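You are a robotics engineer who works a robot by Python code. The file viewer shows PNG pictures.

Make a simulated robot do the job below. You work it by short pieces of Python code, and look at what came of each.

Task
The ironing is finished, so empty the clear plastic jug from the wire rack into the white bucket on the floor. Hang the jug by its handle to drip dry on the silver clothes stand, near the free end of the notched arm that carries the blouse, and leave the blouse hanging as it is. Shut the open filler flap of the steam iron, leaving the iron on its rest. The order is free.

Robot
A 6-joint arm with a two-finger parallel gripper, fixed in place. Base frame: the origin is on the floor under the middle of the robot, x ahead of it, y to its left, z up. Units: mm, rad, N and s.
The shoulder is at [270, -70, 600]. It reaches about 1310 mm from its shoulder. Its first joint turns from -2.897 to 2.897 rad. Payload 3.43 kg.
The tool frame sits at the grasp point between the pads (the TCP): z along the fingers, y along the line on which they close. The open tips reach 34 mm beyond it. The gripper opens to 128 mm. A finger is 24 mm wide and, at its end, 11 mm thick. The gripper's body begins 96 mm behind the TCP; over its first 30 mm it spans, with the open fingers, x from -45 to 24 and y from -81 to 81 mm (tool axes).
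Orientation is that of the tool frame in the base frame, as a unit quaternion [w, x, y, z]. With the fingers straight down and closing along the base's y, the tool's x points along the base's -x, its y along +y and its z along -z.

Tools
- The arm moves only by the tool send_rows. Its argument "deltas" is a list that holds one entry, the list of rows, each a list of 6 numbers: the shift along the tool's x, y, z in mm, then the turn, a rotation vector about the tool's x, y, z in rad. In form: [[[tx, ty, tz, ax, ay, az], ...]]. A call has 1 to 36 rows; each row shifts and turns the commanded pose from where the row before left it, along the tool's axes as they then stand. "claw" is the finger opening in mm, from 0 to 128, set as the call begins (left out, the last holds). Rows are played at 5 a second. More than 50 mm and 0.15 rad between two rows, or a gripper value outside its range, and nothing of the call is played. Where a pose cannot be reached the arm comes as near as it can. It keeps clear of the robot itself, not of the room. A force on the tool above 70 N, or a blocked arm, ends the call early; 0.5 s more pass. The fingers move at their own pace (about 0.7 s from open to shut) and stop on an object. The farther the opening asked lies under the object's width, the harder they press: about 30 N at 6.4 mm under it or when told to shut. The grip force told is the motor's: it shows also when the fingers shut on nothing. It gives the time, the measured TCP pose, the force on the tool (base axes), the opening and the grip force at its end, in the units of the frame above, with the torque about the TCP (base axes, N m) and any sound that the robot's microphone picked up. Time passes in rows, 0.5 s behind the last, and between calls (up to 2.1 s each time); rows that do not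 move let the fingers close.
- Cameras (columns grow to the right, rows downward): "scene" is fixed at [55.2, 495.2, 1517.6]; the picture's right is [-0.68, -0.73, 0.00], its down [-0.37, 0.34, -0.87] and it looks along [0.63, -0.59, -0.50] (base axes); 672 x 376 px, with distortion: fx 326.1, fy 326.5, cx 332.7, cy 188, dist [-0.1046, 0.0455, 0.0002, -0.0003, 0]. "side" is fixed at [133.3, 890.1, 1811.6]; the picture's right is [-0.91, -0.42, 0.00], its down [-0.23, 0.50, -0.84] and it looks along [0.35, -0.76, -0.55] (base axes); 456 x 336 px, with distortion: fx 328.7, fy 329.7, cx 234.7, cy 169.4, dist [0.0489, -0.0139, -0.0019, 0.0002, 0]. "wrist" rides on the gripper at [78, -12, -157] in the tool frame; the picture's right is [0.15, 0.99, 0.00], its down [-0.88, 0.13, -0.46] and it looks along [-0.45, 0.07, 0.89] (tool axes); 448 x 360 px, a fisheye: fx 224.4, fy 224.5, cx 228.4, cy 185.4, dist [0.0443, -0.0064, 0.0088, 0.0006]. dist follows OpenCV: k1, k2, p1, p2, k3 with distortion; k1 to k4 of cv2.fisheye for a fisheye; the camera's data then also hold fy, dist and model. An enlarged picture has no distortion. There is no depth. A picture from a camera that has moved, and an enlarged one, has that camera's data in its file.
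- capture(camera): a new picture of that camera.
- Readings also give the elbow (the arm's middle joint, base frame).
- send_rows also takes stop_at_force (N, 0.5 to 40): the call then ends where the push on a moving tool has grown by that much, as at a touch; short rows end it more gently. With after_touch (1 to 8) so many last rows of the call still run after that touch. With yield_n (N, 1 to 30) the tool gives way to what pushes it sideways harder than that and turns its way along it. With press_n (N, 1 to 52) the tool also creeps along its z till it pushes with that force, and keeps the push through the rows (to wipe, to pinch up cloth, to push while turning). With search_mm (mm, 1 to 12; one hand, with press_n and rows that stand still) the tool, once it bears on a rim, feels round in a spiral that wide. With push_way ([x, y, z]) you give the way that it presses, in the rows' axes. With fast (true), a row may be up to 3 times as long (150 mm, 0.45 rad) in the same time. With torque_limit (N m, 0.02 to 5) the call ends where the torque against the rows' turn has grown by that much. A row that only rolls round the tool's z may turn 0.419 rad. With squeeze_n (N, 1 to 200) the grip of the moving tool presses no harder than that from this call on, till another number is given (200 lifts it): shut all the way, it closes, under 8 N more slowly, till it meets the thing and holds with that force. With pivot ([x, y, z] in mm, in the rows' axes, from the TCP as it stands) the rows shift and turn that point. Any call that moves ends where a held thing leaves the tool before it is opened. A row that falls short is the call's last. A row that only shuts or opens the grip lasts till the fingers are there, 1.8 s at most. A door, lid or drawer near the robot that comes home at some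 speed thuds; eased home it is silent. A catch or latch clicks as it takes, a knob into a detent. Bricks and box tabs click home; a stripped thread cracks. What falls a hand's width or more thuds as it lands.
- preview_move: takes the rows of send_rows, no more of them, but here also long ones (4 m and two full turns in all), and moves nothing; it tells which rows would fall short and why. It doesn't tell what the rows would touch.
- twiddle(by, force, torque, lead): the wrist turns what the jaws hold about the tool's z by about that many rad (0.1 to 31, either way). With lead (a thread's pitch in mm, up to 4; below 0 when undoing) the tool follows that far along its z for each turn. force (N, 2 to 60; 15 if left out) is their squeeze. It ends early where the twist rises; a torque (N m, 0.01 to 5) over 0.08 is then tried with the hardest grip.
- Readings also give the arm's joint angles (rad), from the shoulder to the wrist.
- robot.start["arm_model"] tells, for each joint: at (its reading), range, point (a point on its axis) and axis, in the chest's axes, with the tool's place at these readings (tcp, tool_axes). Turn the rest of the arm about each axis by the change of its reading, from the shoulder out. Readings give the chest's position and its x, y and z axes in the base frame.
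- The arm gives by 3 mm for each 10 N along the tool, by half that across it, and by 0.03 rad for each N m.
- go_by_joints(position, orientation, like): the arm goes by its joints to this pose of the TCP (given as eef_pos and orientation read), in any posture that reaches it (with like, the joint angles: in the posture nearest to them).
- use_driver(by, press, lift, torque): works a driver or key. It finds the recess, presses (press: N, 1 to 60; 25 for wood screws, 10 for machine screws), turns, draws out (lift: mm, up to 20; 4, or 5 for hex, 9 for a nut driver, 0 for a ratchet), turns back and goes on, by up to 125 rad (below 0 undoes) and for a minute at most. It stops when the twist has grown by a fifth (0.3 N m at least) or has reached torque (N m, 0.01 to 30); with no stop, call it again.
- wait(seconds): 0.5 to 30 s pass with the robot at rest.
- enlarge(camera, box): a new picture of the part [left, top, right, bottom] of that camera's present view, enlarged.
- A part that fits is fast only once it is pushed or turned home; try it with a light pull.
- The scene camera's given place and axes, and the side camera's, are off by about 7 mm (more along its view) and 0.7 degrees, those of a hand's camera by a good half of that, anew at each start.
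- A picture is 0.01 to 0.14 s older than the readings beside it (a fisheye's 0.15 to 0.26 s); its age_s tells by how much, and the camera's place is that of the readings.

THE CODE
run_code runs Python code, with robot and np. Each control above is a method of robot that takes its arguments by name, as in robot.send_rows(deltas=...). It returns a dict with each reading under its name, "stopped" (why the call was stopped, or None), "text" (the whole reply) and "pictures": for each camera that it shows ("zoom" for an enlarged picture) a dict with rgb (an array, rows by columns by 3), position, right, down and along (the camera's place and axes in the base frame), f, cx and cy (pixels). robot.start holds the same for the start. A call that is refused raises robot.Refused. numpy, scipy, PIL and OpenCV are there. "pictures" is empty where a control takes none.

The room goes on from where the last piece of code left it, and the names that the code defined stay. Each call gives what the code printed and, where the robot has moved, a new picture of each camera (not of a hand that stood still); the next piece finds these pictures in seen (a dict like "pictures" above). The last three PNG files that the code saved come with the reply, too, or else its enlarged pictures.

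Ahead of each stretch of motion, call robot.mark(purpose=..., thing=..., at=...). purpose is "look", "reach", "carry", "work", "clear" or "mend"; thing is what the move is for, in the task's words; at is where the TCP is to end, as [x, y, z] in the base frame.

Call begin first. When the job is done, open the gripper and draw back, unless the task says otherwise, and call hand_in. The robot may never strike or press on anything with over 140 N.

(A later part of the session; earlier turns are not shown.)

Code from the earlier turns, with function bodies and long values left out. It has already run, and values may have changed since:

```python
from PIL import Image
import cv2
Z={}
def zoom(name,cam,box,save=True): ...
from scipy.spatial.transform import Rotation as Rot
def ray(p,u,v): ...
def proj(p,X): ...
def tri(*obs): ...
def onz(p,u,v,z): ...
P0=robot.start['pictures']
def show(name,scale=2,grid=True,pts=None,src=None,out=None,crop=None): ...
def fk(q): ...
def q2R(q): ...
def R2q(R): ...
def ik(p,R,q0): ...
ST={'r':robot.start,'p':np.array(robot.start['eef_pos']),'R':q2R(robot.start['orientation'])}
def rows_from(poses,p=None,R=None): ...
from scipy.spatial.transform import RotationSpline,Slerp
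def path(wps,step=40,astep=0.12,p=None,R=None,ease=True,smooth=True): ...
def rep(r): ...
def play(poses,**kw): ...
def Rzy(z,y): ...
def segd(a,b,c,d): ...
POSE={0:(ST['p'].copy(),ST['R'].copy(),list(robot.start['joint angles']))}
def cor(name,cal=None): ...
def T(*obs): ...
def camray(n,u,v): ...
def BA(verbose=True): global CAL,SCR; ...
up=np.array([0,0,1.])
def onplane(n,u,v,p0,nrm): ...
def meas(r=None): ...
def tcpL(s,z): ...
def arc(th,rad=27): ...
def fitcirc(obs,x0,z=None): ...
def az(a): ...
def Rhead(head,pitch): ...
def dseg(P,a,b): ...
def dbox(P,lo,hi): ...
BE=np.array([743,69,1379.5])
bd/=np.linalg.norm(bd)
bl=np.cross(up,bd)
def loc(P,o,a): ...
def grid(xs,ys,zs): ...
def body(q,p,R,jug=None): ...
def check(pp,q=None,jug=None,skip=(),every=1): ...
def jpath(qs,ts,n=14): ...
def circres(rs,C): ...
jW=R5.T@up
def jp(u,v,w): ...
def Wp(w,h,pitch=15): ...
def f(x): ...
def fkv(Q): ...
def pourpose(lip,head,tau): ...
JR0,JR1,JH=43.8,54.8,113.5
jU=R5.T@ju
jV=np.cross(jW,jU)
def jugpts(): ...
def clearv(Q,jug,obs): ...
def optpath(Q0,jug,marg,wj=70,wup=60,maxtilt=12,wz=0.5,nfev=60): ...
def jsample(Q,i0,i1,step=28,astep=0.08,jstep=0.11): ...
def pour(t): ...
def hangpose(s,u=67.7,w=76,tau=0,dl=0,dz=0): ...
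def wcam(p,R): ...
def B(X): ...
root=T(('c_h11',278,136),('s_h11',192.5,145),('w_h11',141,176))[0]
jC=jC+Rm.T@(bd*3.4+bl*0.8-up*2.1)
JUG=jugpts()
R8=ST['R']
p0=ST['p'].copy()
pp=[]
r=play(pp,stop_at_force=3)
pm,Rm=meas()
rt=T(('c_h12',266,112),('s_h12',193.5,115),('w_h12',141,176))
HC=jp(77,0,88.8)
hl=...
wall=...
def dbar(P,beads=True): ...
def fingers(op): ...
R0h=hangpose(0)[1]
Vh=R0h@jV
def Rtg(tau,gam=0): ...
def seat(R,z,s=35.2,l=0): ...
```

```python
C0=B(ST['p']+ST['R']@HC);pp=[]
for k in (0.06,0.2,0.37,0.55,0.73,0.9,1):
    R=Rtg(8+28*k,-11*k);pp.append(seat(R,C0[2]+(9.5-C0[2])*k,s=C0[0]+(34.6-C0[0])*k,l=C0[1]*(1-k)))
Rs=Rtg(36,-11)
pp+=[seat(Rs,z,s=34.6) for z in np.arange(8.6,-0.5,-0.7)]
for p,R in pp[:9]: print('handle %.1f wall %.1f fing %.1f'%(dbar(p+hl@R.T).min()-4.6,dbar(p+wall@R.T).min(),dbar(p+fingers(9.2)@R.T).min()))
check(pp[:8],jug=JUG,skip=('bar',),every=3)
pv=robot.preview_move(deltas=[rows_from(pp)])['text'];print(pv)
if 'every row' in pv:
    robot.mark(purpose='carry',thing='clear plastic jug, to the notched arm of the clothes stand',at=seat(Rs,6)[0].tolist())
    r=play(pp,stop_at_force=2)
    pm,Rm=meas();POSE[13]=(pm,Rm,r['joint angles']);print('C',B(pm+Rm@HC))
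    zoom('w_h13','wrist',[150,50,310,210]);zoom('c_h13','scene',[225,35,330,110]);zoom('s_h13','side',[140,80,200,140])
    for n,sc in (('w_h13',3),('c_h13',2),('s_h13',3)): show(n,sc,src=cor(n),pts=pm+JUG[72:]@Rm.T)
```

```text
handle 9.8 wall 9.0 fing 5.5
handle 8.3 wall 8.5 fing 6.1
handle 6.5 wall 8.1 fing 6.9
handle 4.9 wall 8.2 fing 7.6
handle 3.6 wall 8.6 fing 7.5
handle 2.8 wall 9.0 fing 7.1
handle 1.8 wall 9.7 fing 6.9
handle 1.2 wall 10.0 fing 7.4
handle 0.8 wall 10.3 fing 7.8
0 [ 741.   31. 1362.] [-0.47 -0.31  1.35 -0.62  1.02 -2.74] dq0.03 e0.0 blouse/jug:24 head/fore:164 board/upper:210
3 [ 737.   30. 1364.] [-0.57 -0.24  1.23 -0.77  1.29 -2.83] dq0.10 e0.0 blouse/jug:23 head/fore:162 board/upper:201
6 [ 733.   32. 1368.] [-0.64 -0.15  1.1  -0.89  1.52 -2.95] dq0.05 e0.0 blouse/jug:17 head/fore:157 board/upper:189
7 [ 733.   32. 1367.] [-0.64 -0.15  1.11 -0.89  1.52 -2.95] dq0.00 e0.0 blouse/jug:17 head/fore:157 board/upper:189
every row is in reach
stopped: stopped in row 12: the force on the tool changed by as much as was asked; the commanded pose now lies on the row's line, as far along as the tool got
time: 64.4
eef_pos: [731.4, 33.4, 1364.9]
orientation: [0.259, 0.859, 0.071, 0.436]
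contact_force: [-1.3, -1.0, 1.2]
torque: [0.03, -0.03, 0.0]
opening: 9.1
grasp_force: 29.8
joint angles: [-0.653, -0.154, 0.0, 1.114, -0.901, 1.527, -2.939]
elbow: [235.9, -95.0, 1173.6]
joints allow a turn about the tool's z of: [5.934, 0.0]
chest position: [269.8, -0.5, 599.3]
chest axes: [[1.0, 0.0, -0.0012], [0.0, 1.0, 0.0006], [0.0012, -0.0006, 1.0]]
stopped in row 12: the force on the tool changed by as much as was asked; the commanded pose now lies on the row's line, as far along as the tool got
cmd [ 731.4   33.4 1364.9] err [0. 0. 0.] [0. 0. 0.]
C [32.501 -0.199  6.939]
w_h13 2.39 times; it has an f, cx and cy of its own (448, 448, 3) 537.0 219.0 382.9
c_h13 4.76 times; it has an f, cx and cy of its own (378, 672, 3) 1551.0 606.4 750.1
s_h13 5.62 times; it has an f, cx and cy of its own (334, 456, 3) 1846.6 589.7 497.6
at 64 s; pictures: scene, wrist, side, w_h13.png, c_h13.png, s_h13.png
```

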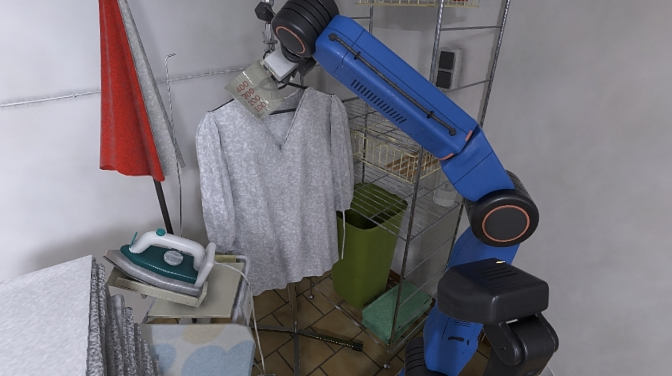

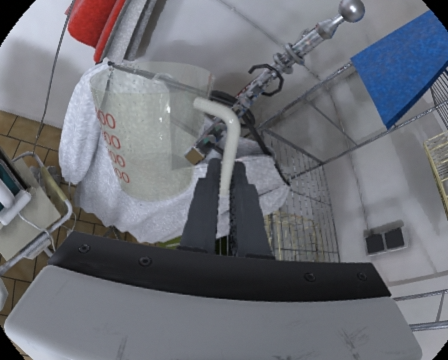

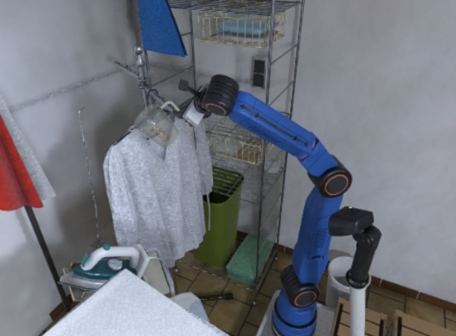

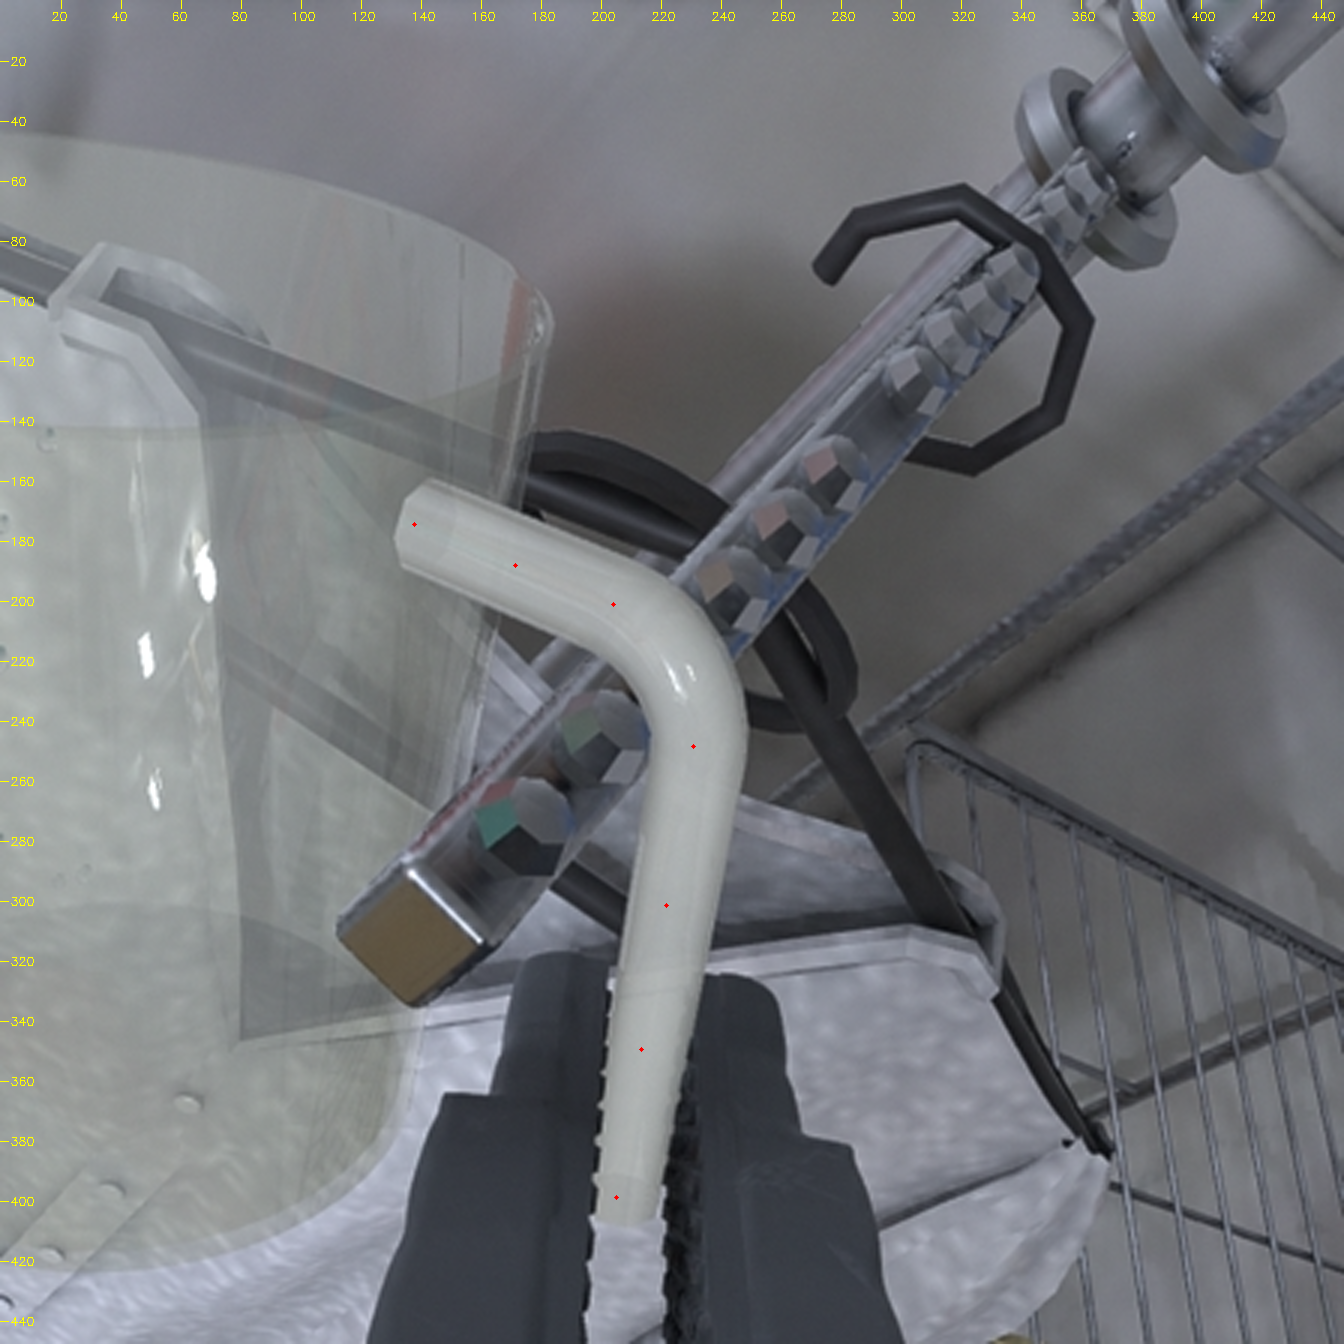

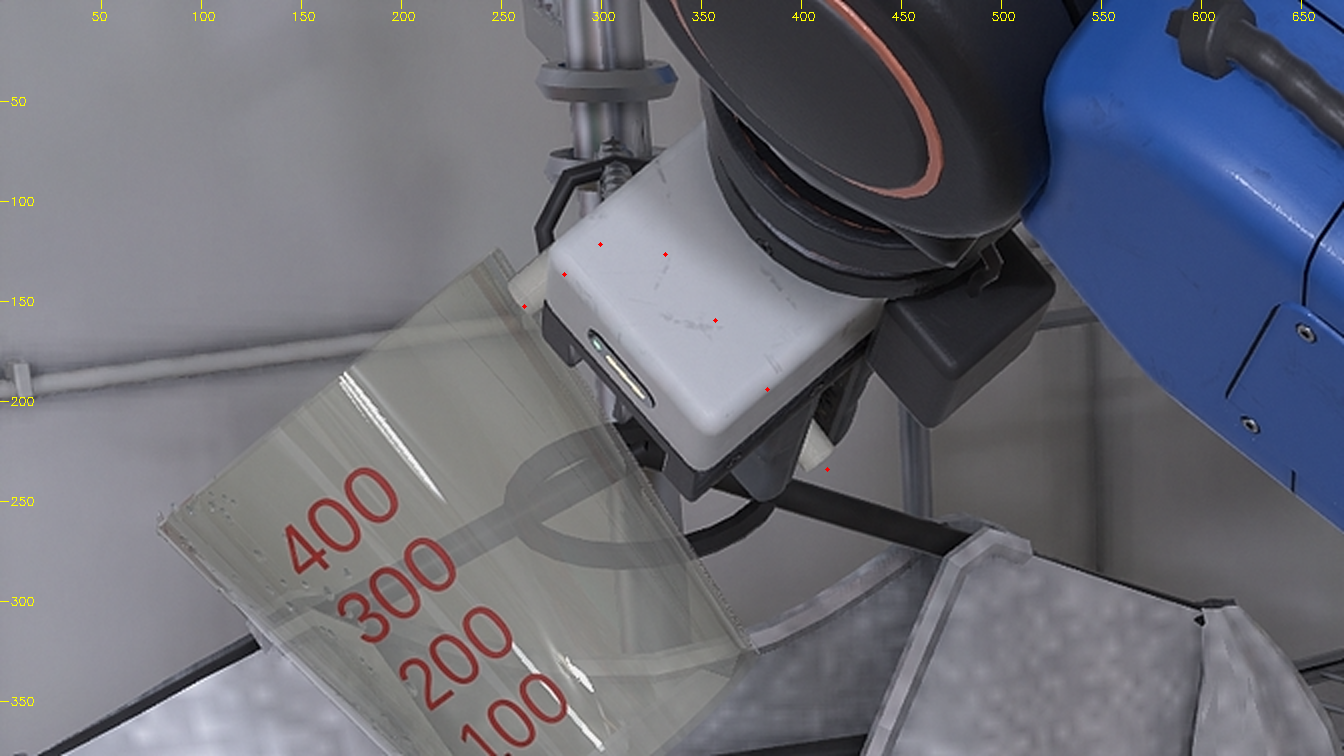

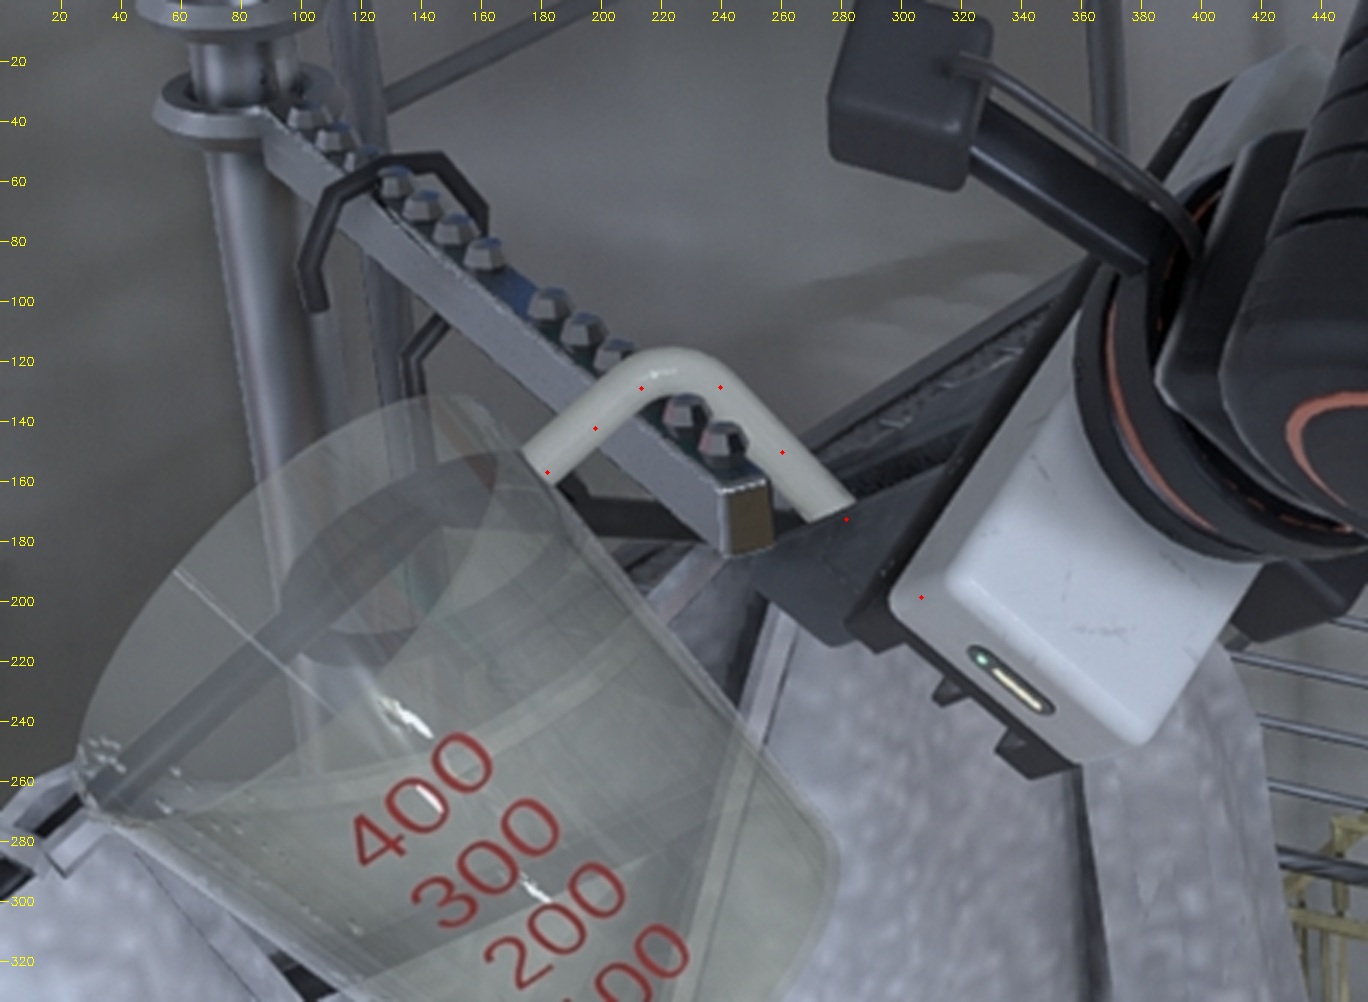

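```python
rt=T(('c_h13',258.5,149),('s_h13',179,155.5),('w_h13',141,176));print(B(rt[0]),rt[1],B(pm+Rm@jp(53,0,100)))
def dwall(P,p,R):
    L=(P-p)@R-jC;u,v,w=L@jU,L@jV,L@jW
    return np.where((w>-3)&(w<JH+3),np.hypot(u,v)-(JR0+(JR1-JR0)*w/JH),99).min()
pS,RS=seat(Rs,7)
for tau,gam in [(36,-11),(45,-5),(50,0),(55,0),(58,0),(62,0)]:
    p,R=seat(Rtg(tau,gam),6);rod=(p+np.array([jp(88.5,0,w) for w in (26,40,54)])@R.T-pS)@RS
    print(tau,np.round(rod,1).tolist())
for off in [(0,17,0),(0,17,-6),(-4,17,-6),(-4,19,-8),(0,15,-8)]:
  for op in (20,):
    pt=pS+RS@np.array(off);Fp=pt+fingers(op)@RS.T
    print(off,op,'bar %.1f'%dbar(Fp).min(),[round(dwall(Fp,*seat(Rtg(t,0),6)),1) for t in (50,55,58,62)],ik(pt,RS,r['joint angles']))
print('start',dwall(pS+fingers(20)@RS.T,pS,RS))
for d in (30,60,100,150): print(d,ik(pS+RS@np.array([0,17,-d]),RS,r['joint angles']))
```

```text
[38.356 26.705  2.433] [1.202 0.763 1.801] [37.558 25.331  2.03 ]
36 [[-17.2, 0.3, 24.0], [-3.6, 0.3, 20.5], [9.9, 0.3, 17.0]]
45 [[-14.5, 11.2, 23.3], [-1.1, 8.9, 20.0], [12.3, 6.5, 16.7]]
50 [[-11.6, 17.7, 24.8], [1.4, 13.9, 21.2], [14.4, 10.1, 17.7]]
55 [[-9.6, 22.2, 22.1], [3.1, 17.4, 19.1], [15.9, 12.5, 16.1]]
58 [[-8.3, 24.8, 20.5], [4.3, 19.3, 17.9], [16.9, 13.8, 15.2]]
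62 [[-6.2, 28.2, 18.4], [6.1, 21.8, 16.1], [18.4, 15.5, 13.9]]
(0, 17, 0) 20 bar 14.8 [np.float64(18.5), np.float64(13.2), np.float64(10.1), np.float64(6.0)] (array([-0.605, -0.154,  0.   ,  1.093, -0.866,  1.513, -2.984]), np.float64(5.077622927020571e-10))
(0, 17, -6) 20 bar 14.9 [np.float64(21.1), np.float64(15.9), np.float64(12.9), np.float64(8.9)] (array([-0.619, -0.154,  0.   ,  1.085, -0.874,  1.527, -2.983]), np.float64(9.528663553729332e-11))
(-4, 17, -6) 20 bar 17.7 [np.float64(21.0), np.float64(15.5), np.float64(12.3), np.float64(8.1)] (array([-0.62 , -0.163,  0.   ,  1.101, -0.875,  1.523, -2.977]), np.float64(8.089997521662394e-13))
(-4, 19, -8) 20 bar 19.1 [np.float64(23.7), np.float64(18.3), np.float64(15.1), np.float64(10.8)] (array([-0.621, -0.163,  0.   ,  1.095, -0.876,  1.528, -2.981]), np.float64(1.6167196508618218e-11))
(0, 15, -8) 20 bar 13.5 [np.float64(20.3), np.float64(15.3), np.float64(12.3), np.float64(8.4)] (array([-0.628, -0.154,  0.   ,  1.085, -0.88 ,  1.532, -2.978]), np.float64(1.5886448314720325e-12))
start 12.339296227261485
30 (array([-0.678, -0.152,  0.   ,  1.051, -0.911,  1.584, -2.978]), np.float64(2.1036489581618684e-10))
60 (array([-0.757, -0.145,  0.   ,  1.002, -0.961,  1.657, -2.976]), np.float64(2.126744581762088e-13))
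100 (array([-0.87 , -0.127,  0.   ,  0.926, -1.037,  1.758, -2.979]), np.float64(4.3800128155501864e-13))
150 (array([-1.02 , -0.087,  0.   ,  0.809, -1.152,  1.886, -3.002]), np.float64(6.951118064655017e-11))
at 64 s; pictures: none, as the robot has not moved
```

```python
p0,R0=ST['p'].copy(),ST['R'].copy()
pp=[(p0,R0)]*3+[(p0+R0@np.array([-3,18,-2.])*k,R0@Rot.from_rotvec([0,0,0.035*k]).as_matrix()) for k in (0.12,0.3,0.5,0.68,0.83,0.94,1)]
robot.mark(purpose='clear',thing='clear plastic jug',at=pp[-1][0].tolist())
r=play(pp,claw=24)
pm,Rm=meas();POSE[14]=(pm,Rm,r['joint angles'])
zoom('w_h14','wrist',[90,50,310,250]);zoom('c_h14','scene',[215,35,340,135]);zoom('s_h14','side',[130,80,210,160])
for n,sc in (('w_h14',2),('c_h14',2),('s_h14',3)): show(n,sc)
```

```text
stopped: None
time: 66.9
eef_pos: [726.8, 17.6, 1373.7]
orientation: [0.254, 0.859, 0.063, 0.44]
contact_force: [0.1, -0.9, 0.1]
torque: [0.02, 0.02, 0.02]
opening: 23.9
grasp_force: 0.0
joint angles: [-0.62, -0.166, 0.0, 1.105, -0.878, 1.517, -2.95]
elbow: [227.3, -96.2, 1173.5]
joints allow a turn about the tool's z of: [5.934, 0.0]
chest position: [269.9, -0.5, 599.3]
chest axes: [[1.0, 0.0, -0.0013], [0.0, 1.0, 0.0005], [0.0013, -0.0005, 1.0]]
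cmd [ 726.13    17.719 1372.858] err [ 0.67  -0.119  0.842] [-0.011  0.003  0.01 ]
w_h14 1.64 times; it has an f, cx and cy of its own (448, 448, 3) 367.6 291.1 305.0
c_h14 3.60 times; it has an f, cx and cy of its own (378, 672, 3) 1173.8 541.4 568.6
s_h14 4.20 times; it has an f, cx and cy of its own (334, 456, 3) 1382.1 498.7 372.8
at 67 s; pictures: scene, wrist, side, w_h14.png, c_h14.png, s_h14.png
```

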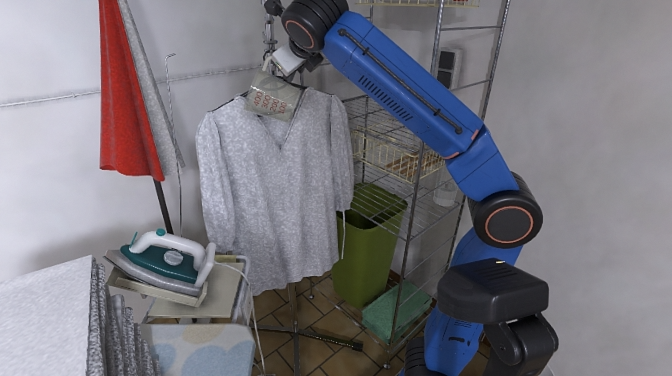

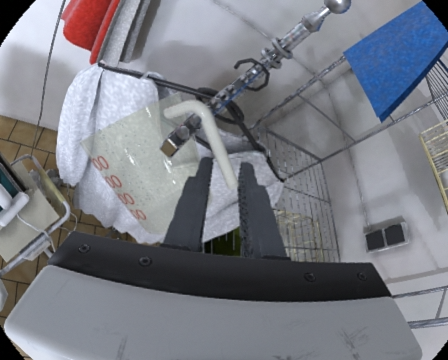

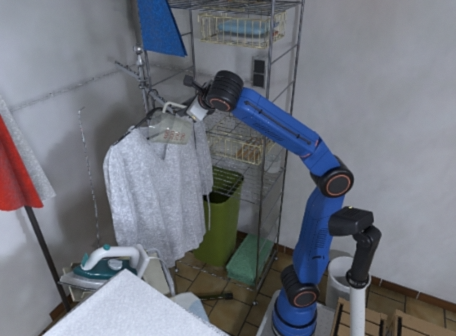

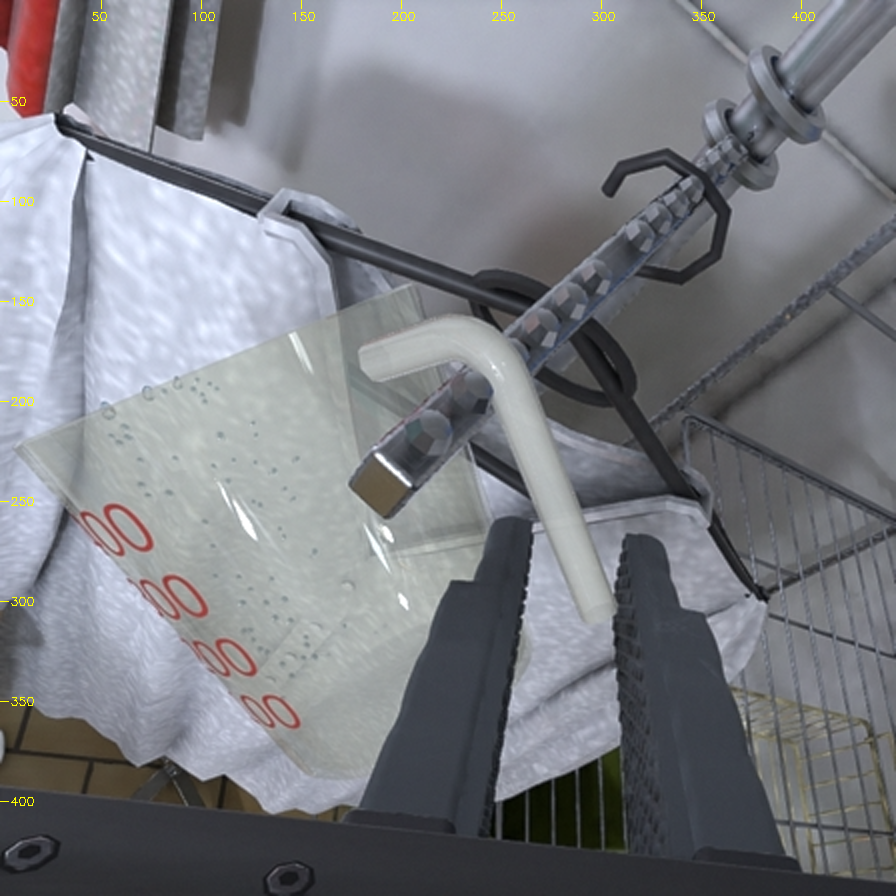

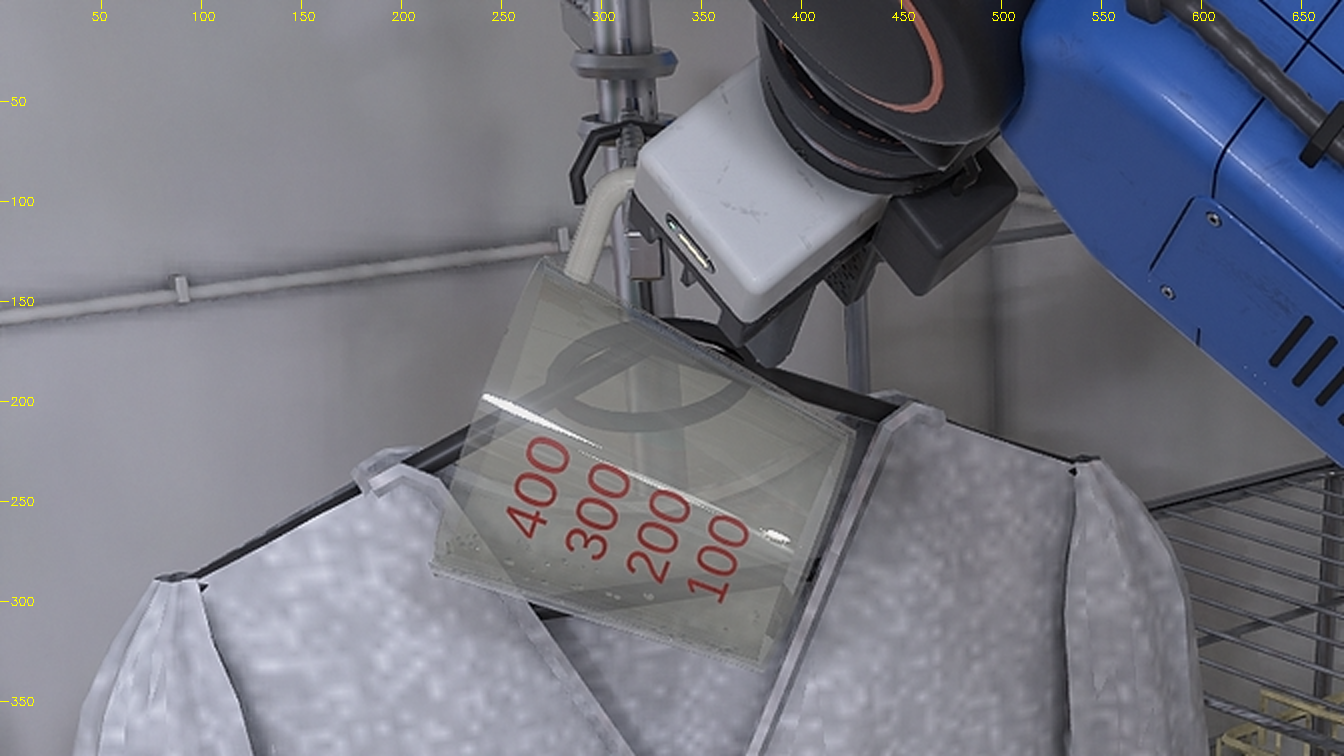

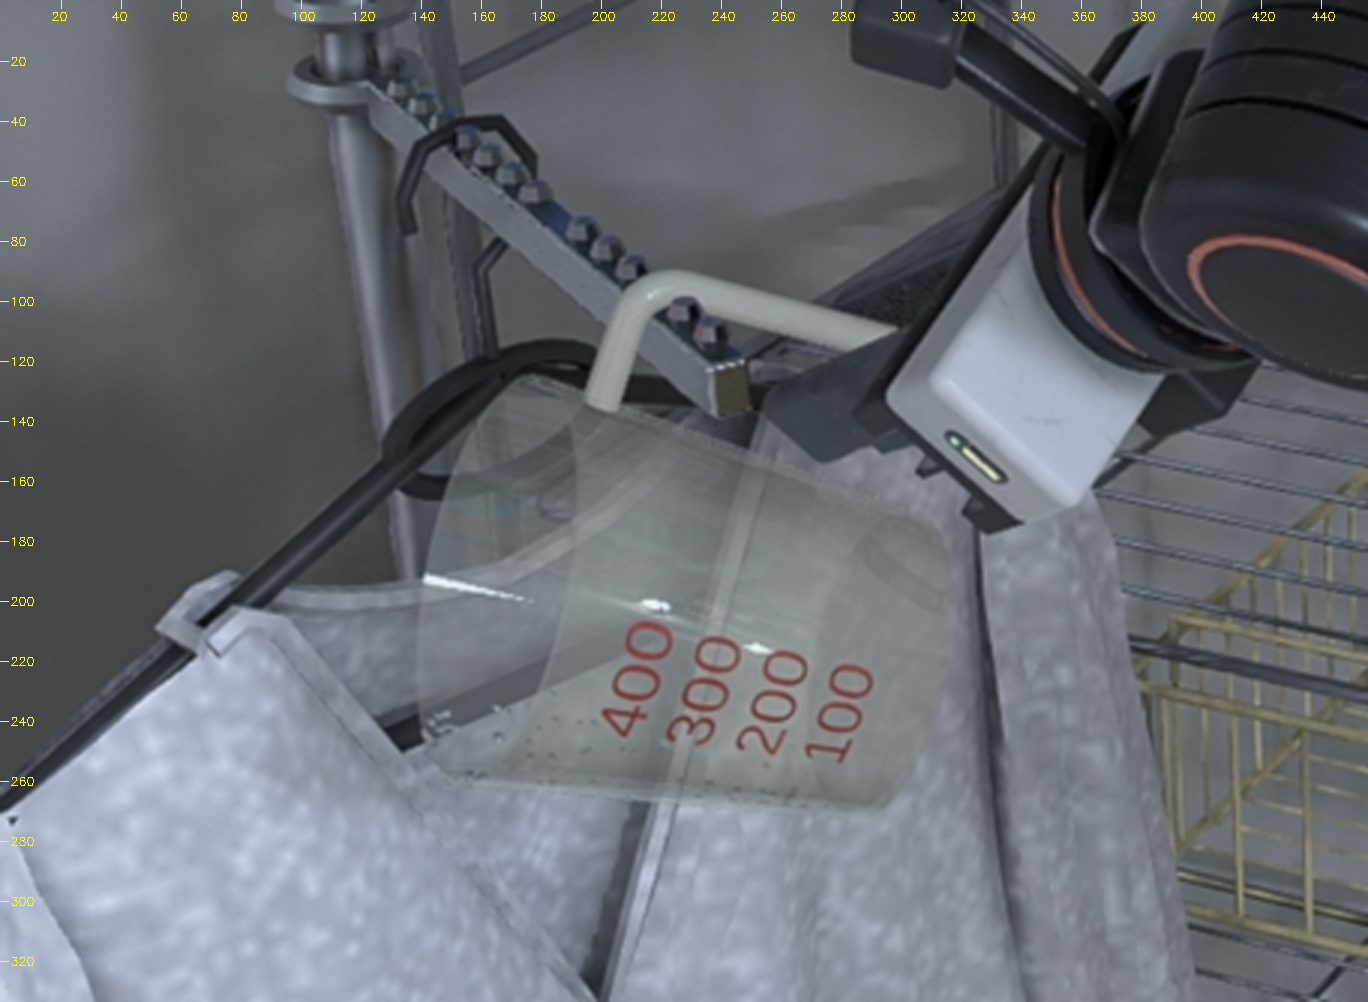

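```python
p0,R0=ST['p'].copy(),ST['R'].copy()
pp=[(p0+R0@np.array(o,float),R0) for o in [(0,2,-2),(0,3.5,-7),(0,4,-15),(0,4,-25),(0,4,-38)]]
pa=pp[-1][0]
Rb=Rhead(-12,35);Rh=Slerp([0,1],Rot.from_matrix([R0,Rb]))
tail=path([(pa+np.array([-50,-4,5]),Rh(.3).as_matrix()),(pa+np.array([-115,-30,-45]),Rb)],p=pa,R=R0,step=24,astep=.1,ease=False)
k=3
q_=check(pp+tail)
pv=robot.preview_move(deltas=[rows_from(pp+tail)])['text'];print(pv)
pj,Rj=seat(Rtg(63,0),6)
print([ (round(dwall(a+fingers(24)@b.T,pj,Rj)),round(dbar(a+fingers(24)@b.T).min())) for a,b in pp+tail[:k]])
print([ (round(dwall(a+fingers(128)@b.T,pj,Rj)),round(min(dbar(a+fingers(o)@b.T).min() for o in (40,70,100,128)))) for a,b in tail[k-1:]])
```

```text
0 [ 724.   17. 1375.] [-0.62 -0.16  1.1  -0.88  1.52 -2.94] dq0.01 e0.0 bar/fing:17 blouse/fing:103 head/fore:158
1 [ 720.   17. 1378.] [-0.63 -0.17  1.09 -0.88  1.53 -2.94] dq0.01 e0.0 bar/fing:18 blouse/fing:108 head/fore:158
2 [ 714.   20. 1382.] [-0.65 -0.16  1.08 -0.89  1.55 -2.94] dq0.02 e0.0 bar/fing:19 blouse/fing:116 head/fore:158
3 [ 706.   24. 1387.] [-0.67 -0.16  1.07 -0.91  1.58 -2.94] dq0.03 e0.0 bar/fing:20 blouse/fing:126 head/fore:157
4 [ 696.   29. 1393.] [-0.71 -0.16  1.05 -0.93  1.61 -2.94] dq0.03 e0.0 bar/fing:19 blouse/fing:139 head/fore:156
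5 [ 673.   28. 1397.] [-0.74 -0.18  1.04 -0.92  1.64 -2.88] dq0.05 e0.0 bar/fing:31 head/fore:158 blouse/fing:160
6 [ 649.   25. 1398.] [-0.78 -0.21  1.05 -0.91  1.67 -2.81] dq0.07 e0.0 bar/fing:51 head/fore:160 blouse/fing:181
7 [ 627.   21. 1394.] [-0.8  -0.25  1.07 -0.89  1.69 -2.72] dq0.09 e0.0 bar/fing:72 head/fore:166 blouse/fing:199
8 [ 609.   15. 1383.] [-0.81 -0.3   1.13 -0.85  1.67 -2.62] dq0.10 e0.0 bar/fing:92 head/fore:171 blouse/fing:209
9 [ 593.    7. 1366.] [-0.81 -0.35  1.2  -0.81  1.65 -2.52] dq0.10 e0.0 bar/fing:111 head/fore:176 blouse/fing:216
10 [ 581.   -1. 1348.] [-0.79 -0.41  1.28 -0.76  1.6  -2.44] dq0.08 e0.0 bar/fing:129 head/fore:179 blouse/fing:221
every row is in reach
[(7, 17), (11, 19), (16, 21), (24, 24), (34, 25), (52, 39), (71, 59), (87, 81)]
[(74, 69), (87, 86), (95, 100), (99, 114)]
at 67 s; pictures: scene, wrist, side
```

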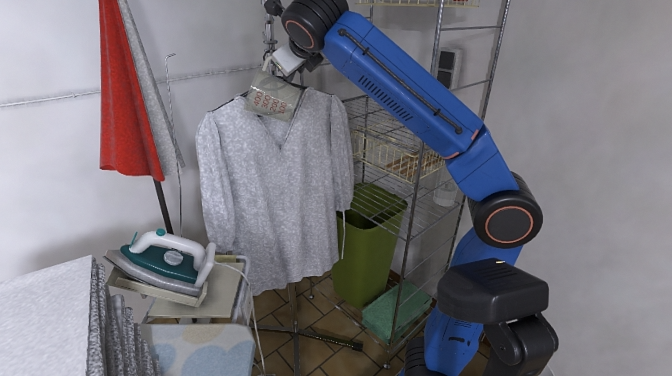

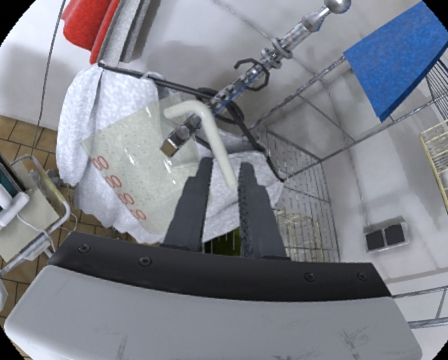

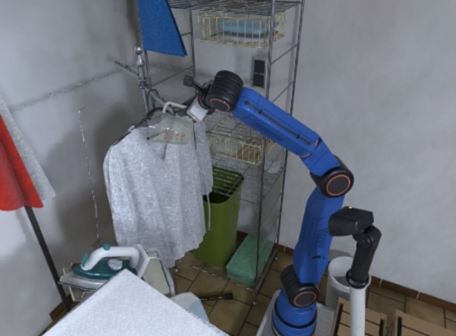

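```python
robot.mark(purpose='clear',thing='clear plastic jug',at=tail[-1][0].tolist())
r=play(pp+tail[:2])
if not r['stopped']: r=play(tail[2:],claw=128)
zoom('w_h15','wrist',[60,20,300,230]);zoom('c_h15','scene',[190,0,360,140]);zoom('s_h15','side',[120,70,220,170])
for n,sc in (('w_h15',2),('c_h15',2),('s_h15',3)): show(n,sc)
```

```text
stopped: None
time: 68.7
eef_pos: [649.9, 24.8, 1400.2]
orientation: [0.198, 0.872, 0.019, 0.447]
contact_force: [0.3, -0.7, -0.7]
torque: [0.02, 0.01, -0.04]
opening: 23.9
grasp_force: 0.1
joint angles: [-0.778, -0.208, 0.0, 1.031, -0.915, 1.681, -2.829]
elbow: [212.3, -122.4, 1172.6]
joints allow a turn about the tool's z of: [5.76, -0.175]
chest position: [269.8, -0.5, 599.3]
chest axes: [[1.0, 0.0001, -0.0012], [-0.0001, 1.0, 0.0006], [0.0012, -0.0006, 1.0]]
cmd [ 649.267   25.277 1398.238] err [ 0.633 -0.477  1.962] [-0.005  0.004  0.005]
stopped: None
time: 70.4
eef_pos: [582.0, -2.0, 1349.6]
orientation: [0.049, 0.883, -0.091, 0.458]
contact_force: [-0.7, 1.2, 0.6]
torque: [-0.02, 0.01, -0.02]
opening: 128.0
grasp_force: 0.1
joint angles: [-0.799, -0.405, 0.0, 1.267, -0.766, 1.614, -2.447]
elbow: [142.5, -202.7, 1146.1]
joints allow a turn about the tool's z of: [5.411, -0.524]
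chest position: [269.7, -0.8, 599.3]
chest axes: [[1.0, -0.0001, -0.001], [0.0001, 1.0, 0.001], [0.001, -0.001, 1.0]]
cmd [ 580.771   -1.196 1348.24 ] err [ 1.229 -0.804  1.36 ] [-0.003  0.003  0.002]
w_h15 1.32 times; it has an f, cx and cy of its own (448, 448, 3) 295.6 331.1 350.7
c_h15 2.54 times; it has an f, cx and cy of its own (378, 672, 3) 829.0 489.8 499.7
s_h15 3.37 times; it has an f, cx and cy of its own (334, 456, 3) 1107.1 444.7 331.7
at 70 s; pictures: scene, wrist, side, w_h15.png, c_h15.png, s_h15.png
```

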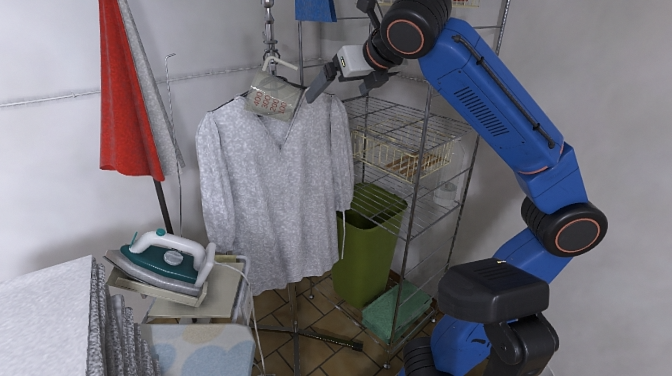

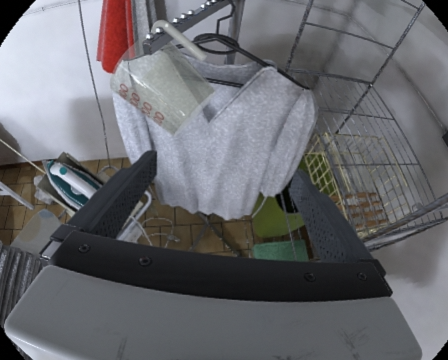

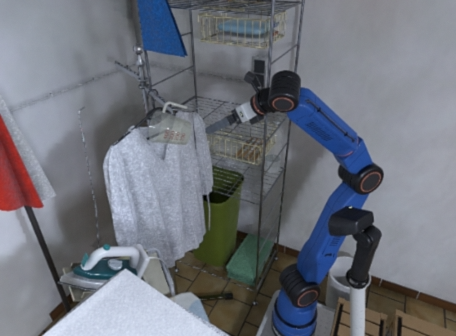

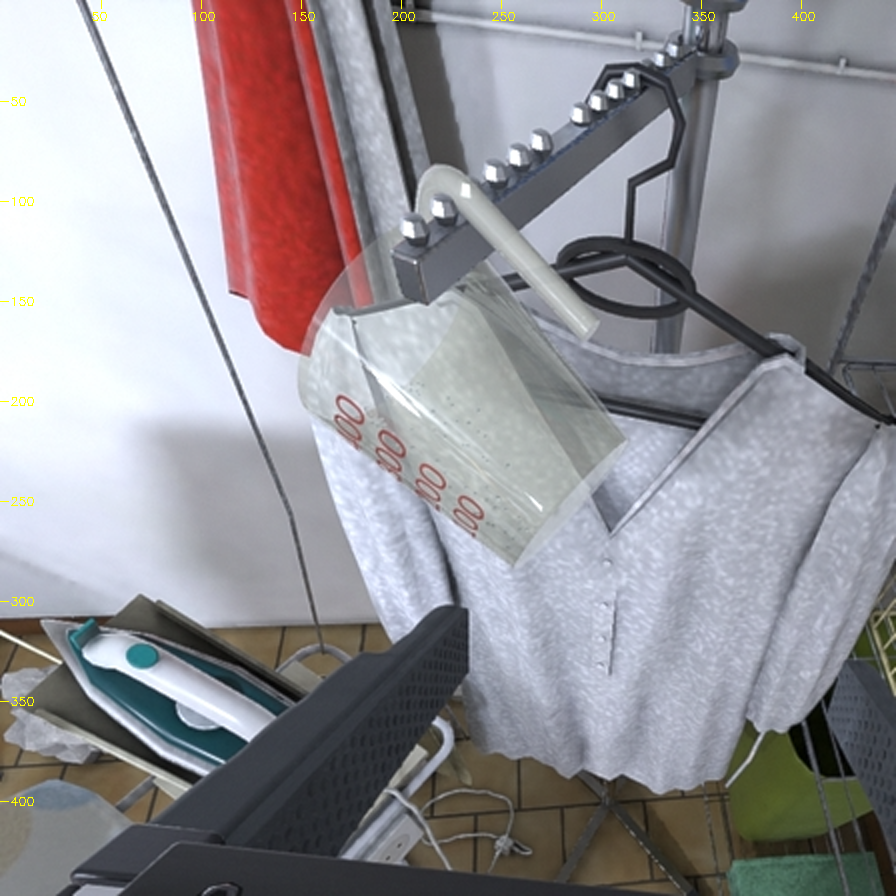

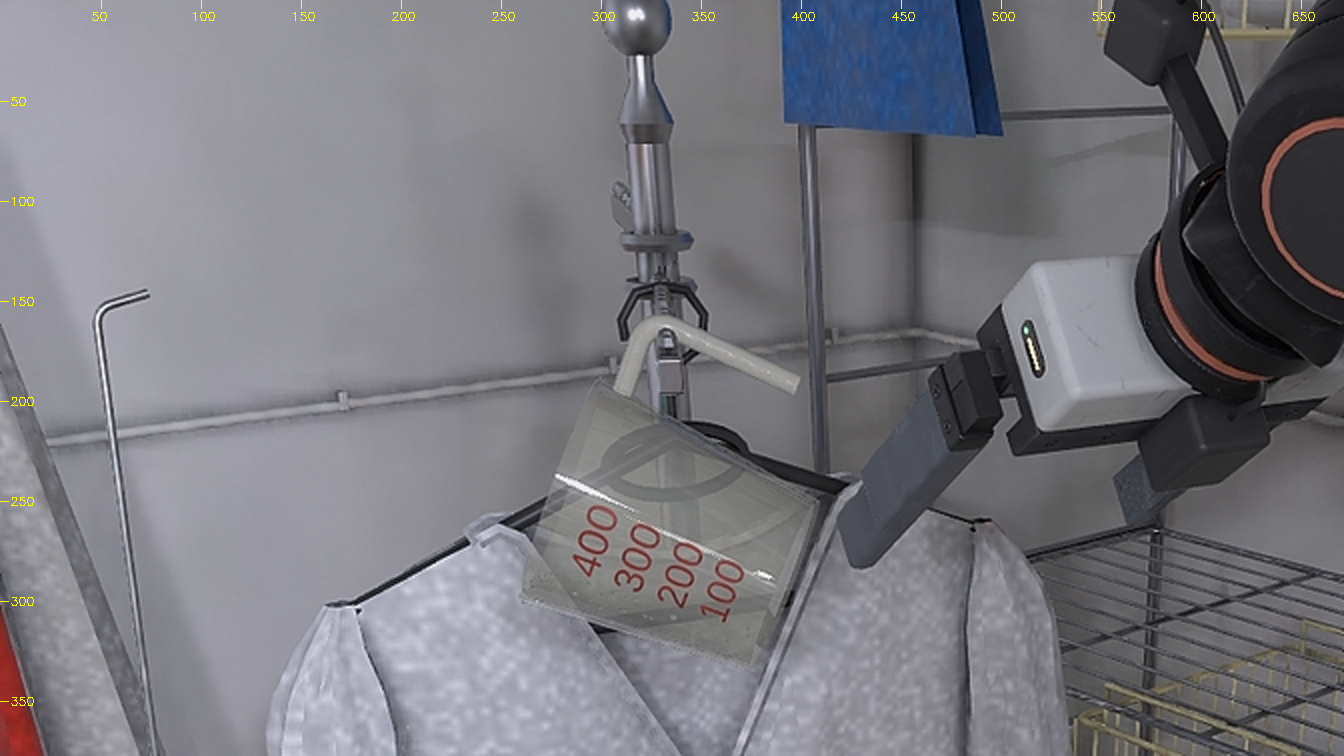

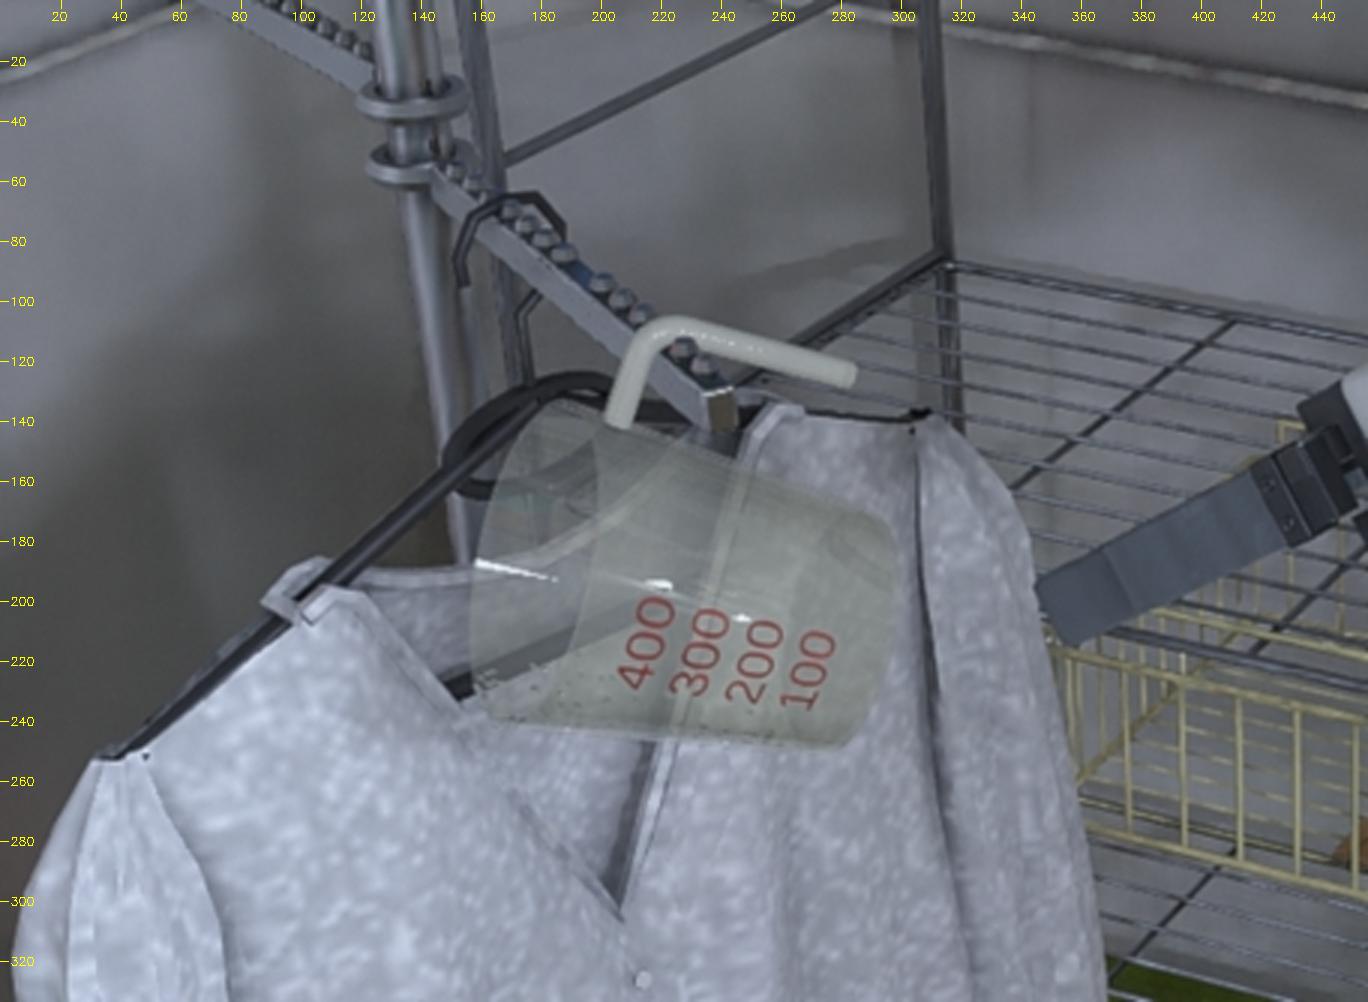

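```python
zoom('s_h16','side',[130,80,210,160]);zoom('c_f16','scene',[90,200,250,320]);zoom('c_st16','scene',[210,0,340,130])
Image.fromarray(np.hstack([Z['s_h14']['rgb'],Z['s_h16']['rgb']])).save('jug_cmp.png')
Image.fromarray(np.vstack([np.hstack([Z['c_iron']['rgb'],Z['c_f16']['rgb']]),np.hstack([Z['c_stand']['rgb'],Z['c_st16']['rgb']])])).save('iron_cmp.png')
now=robot.capture(camera='scene')['pictures']['scene']['rgb']
d=np.clip(np.abs(now.astype(int)-P0['scene']['rgb'].astype(int))*3,0,255).astype(np.uint8)
Image.fromarray(cv2.resize(d,None,fx=2,fy=2)).save('diff.png')
print('hook along arm',B(T(('c_h15',330,161),('s_h15',226,109),('w_h15',222,87))[0]))
```

```text
s_h16 4.20 times; it has an f, cx and cy of its own (334, 456, 3) 1382.1 498.7 372.8
c_f16 2.97 times; it has an f, cx and cy of its own (378, 672, 3) 968.1 840.0 -35.9
c_st16 2.74 times; it has an f, cx and cy of its own (378, 672, 3) 893.1 500.8 536.7
hook along arm [28.522  1.845 20.054]
at 70 s; pictures: jug_cmp.png, iron_cmp.png, diff.png
```

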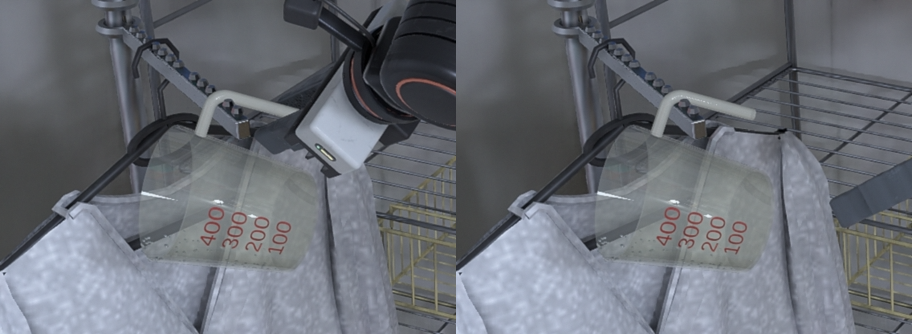

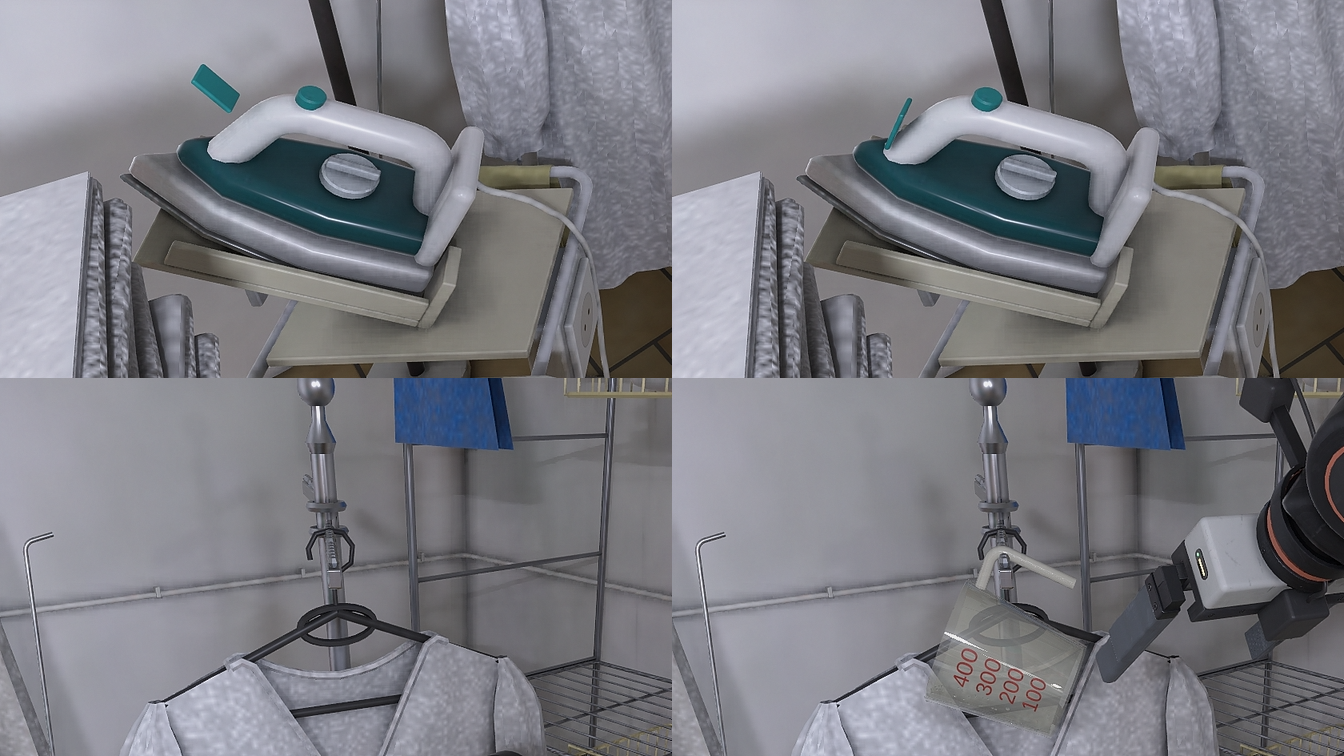

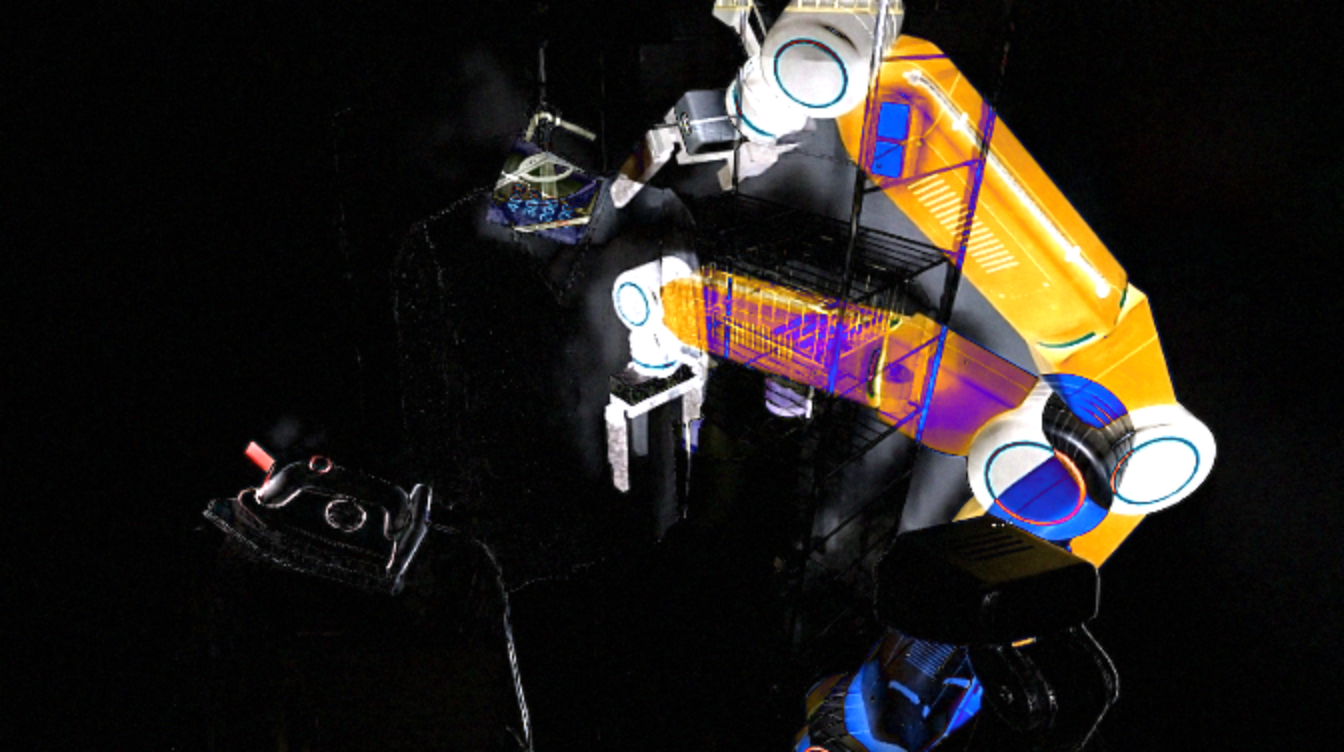

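Request:
hand_in()

```text
Handed in.
```

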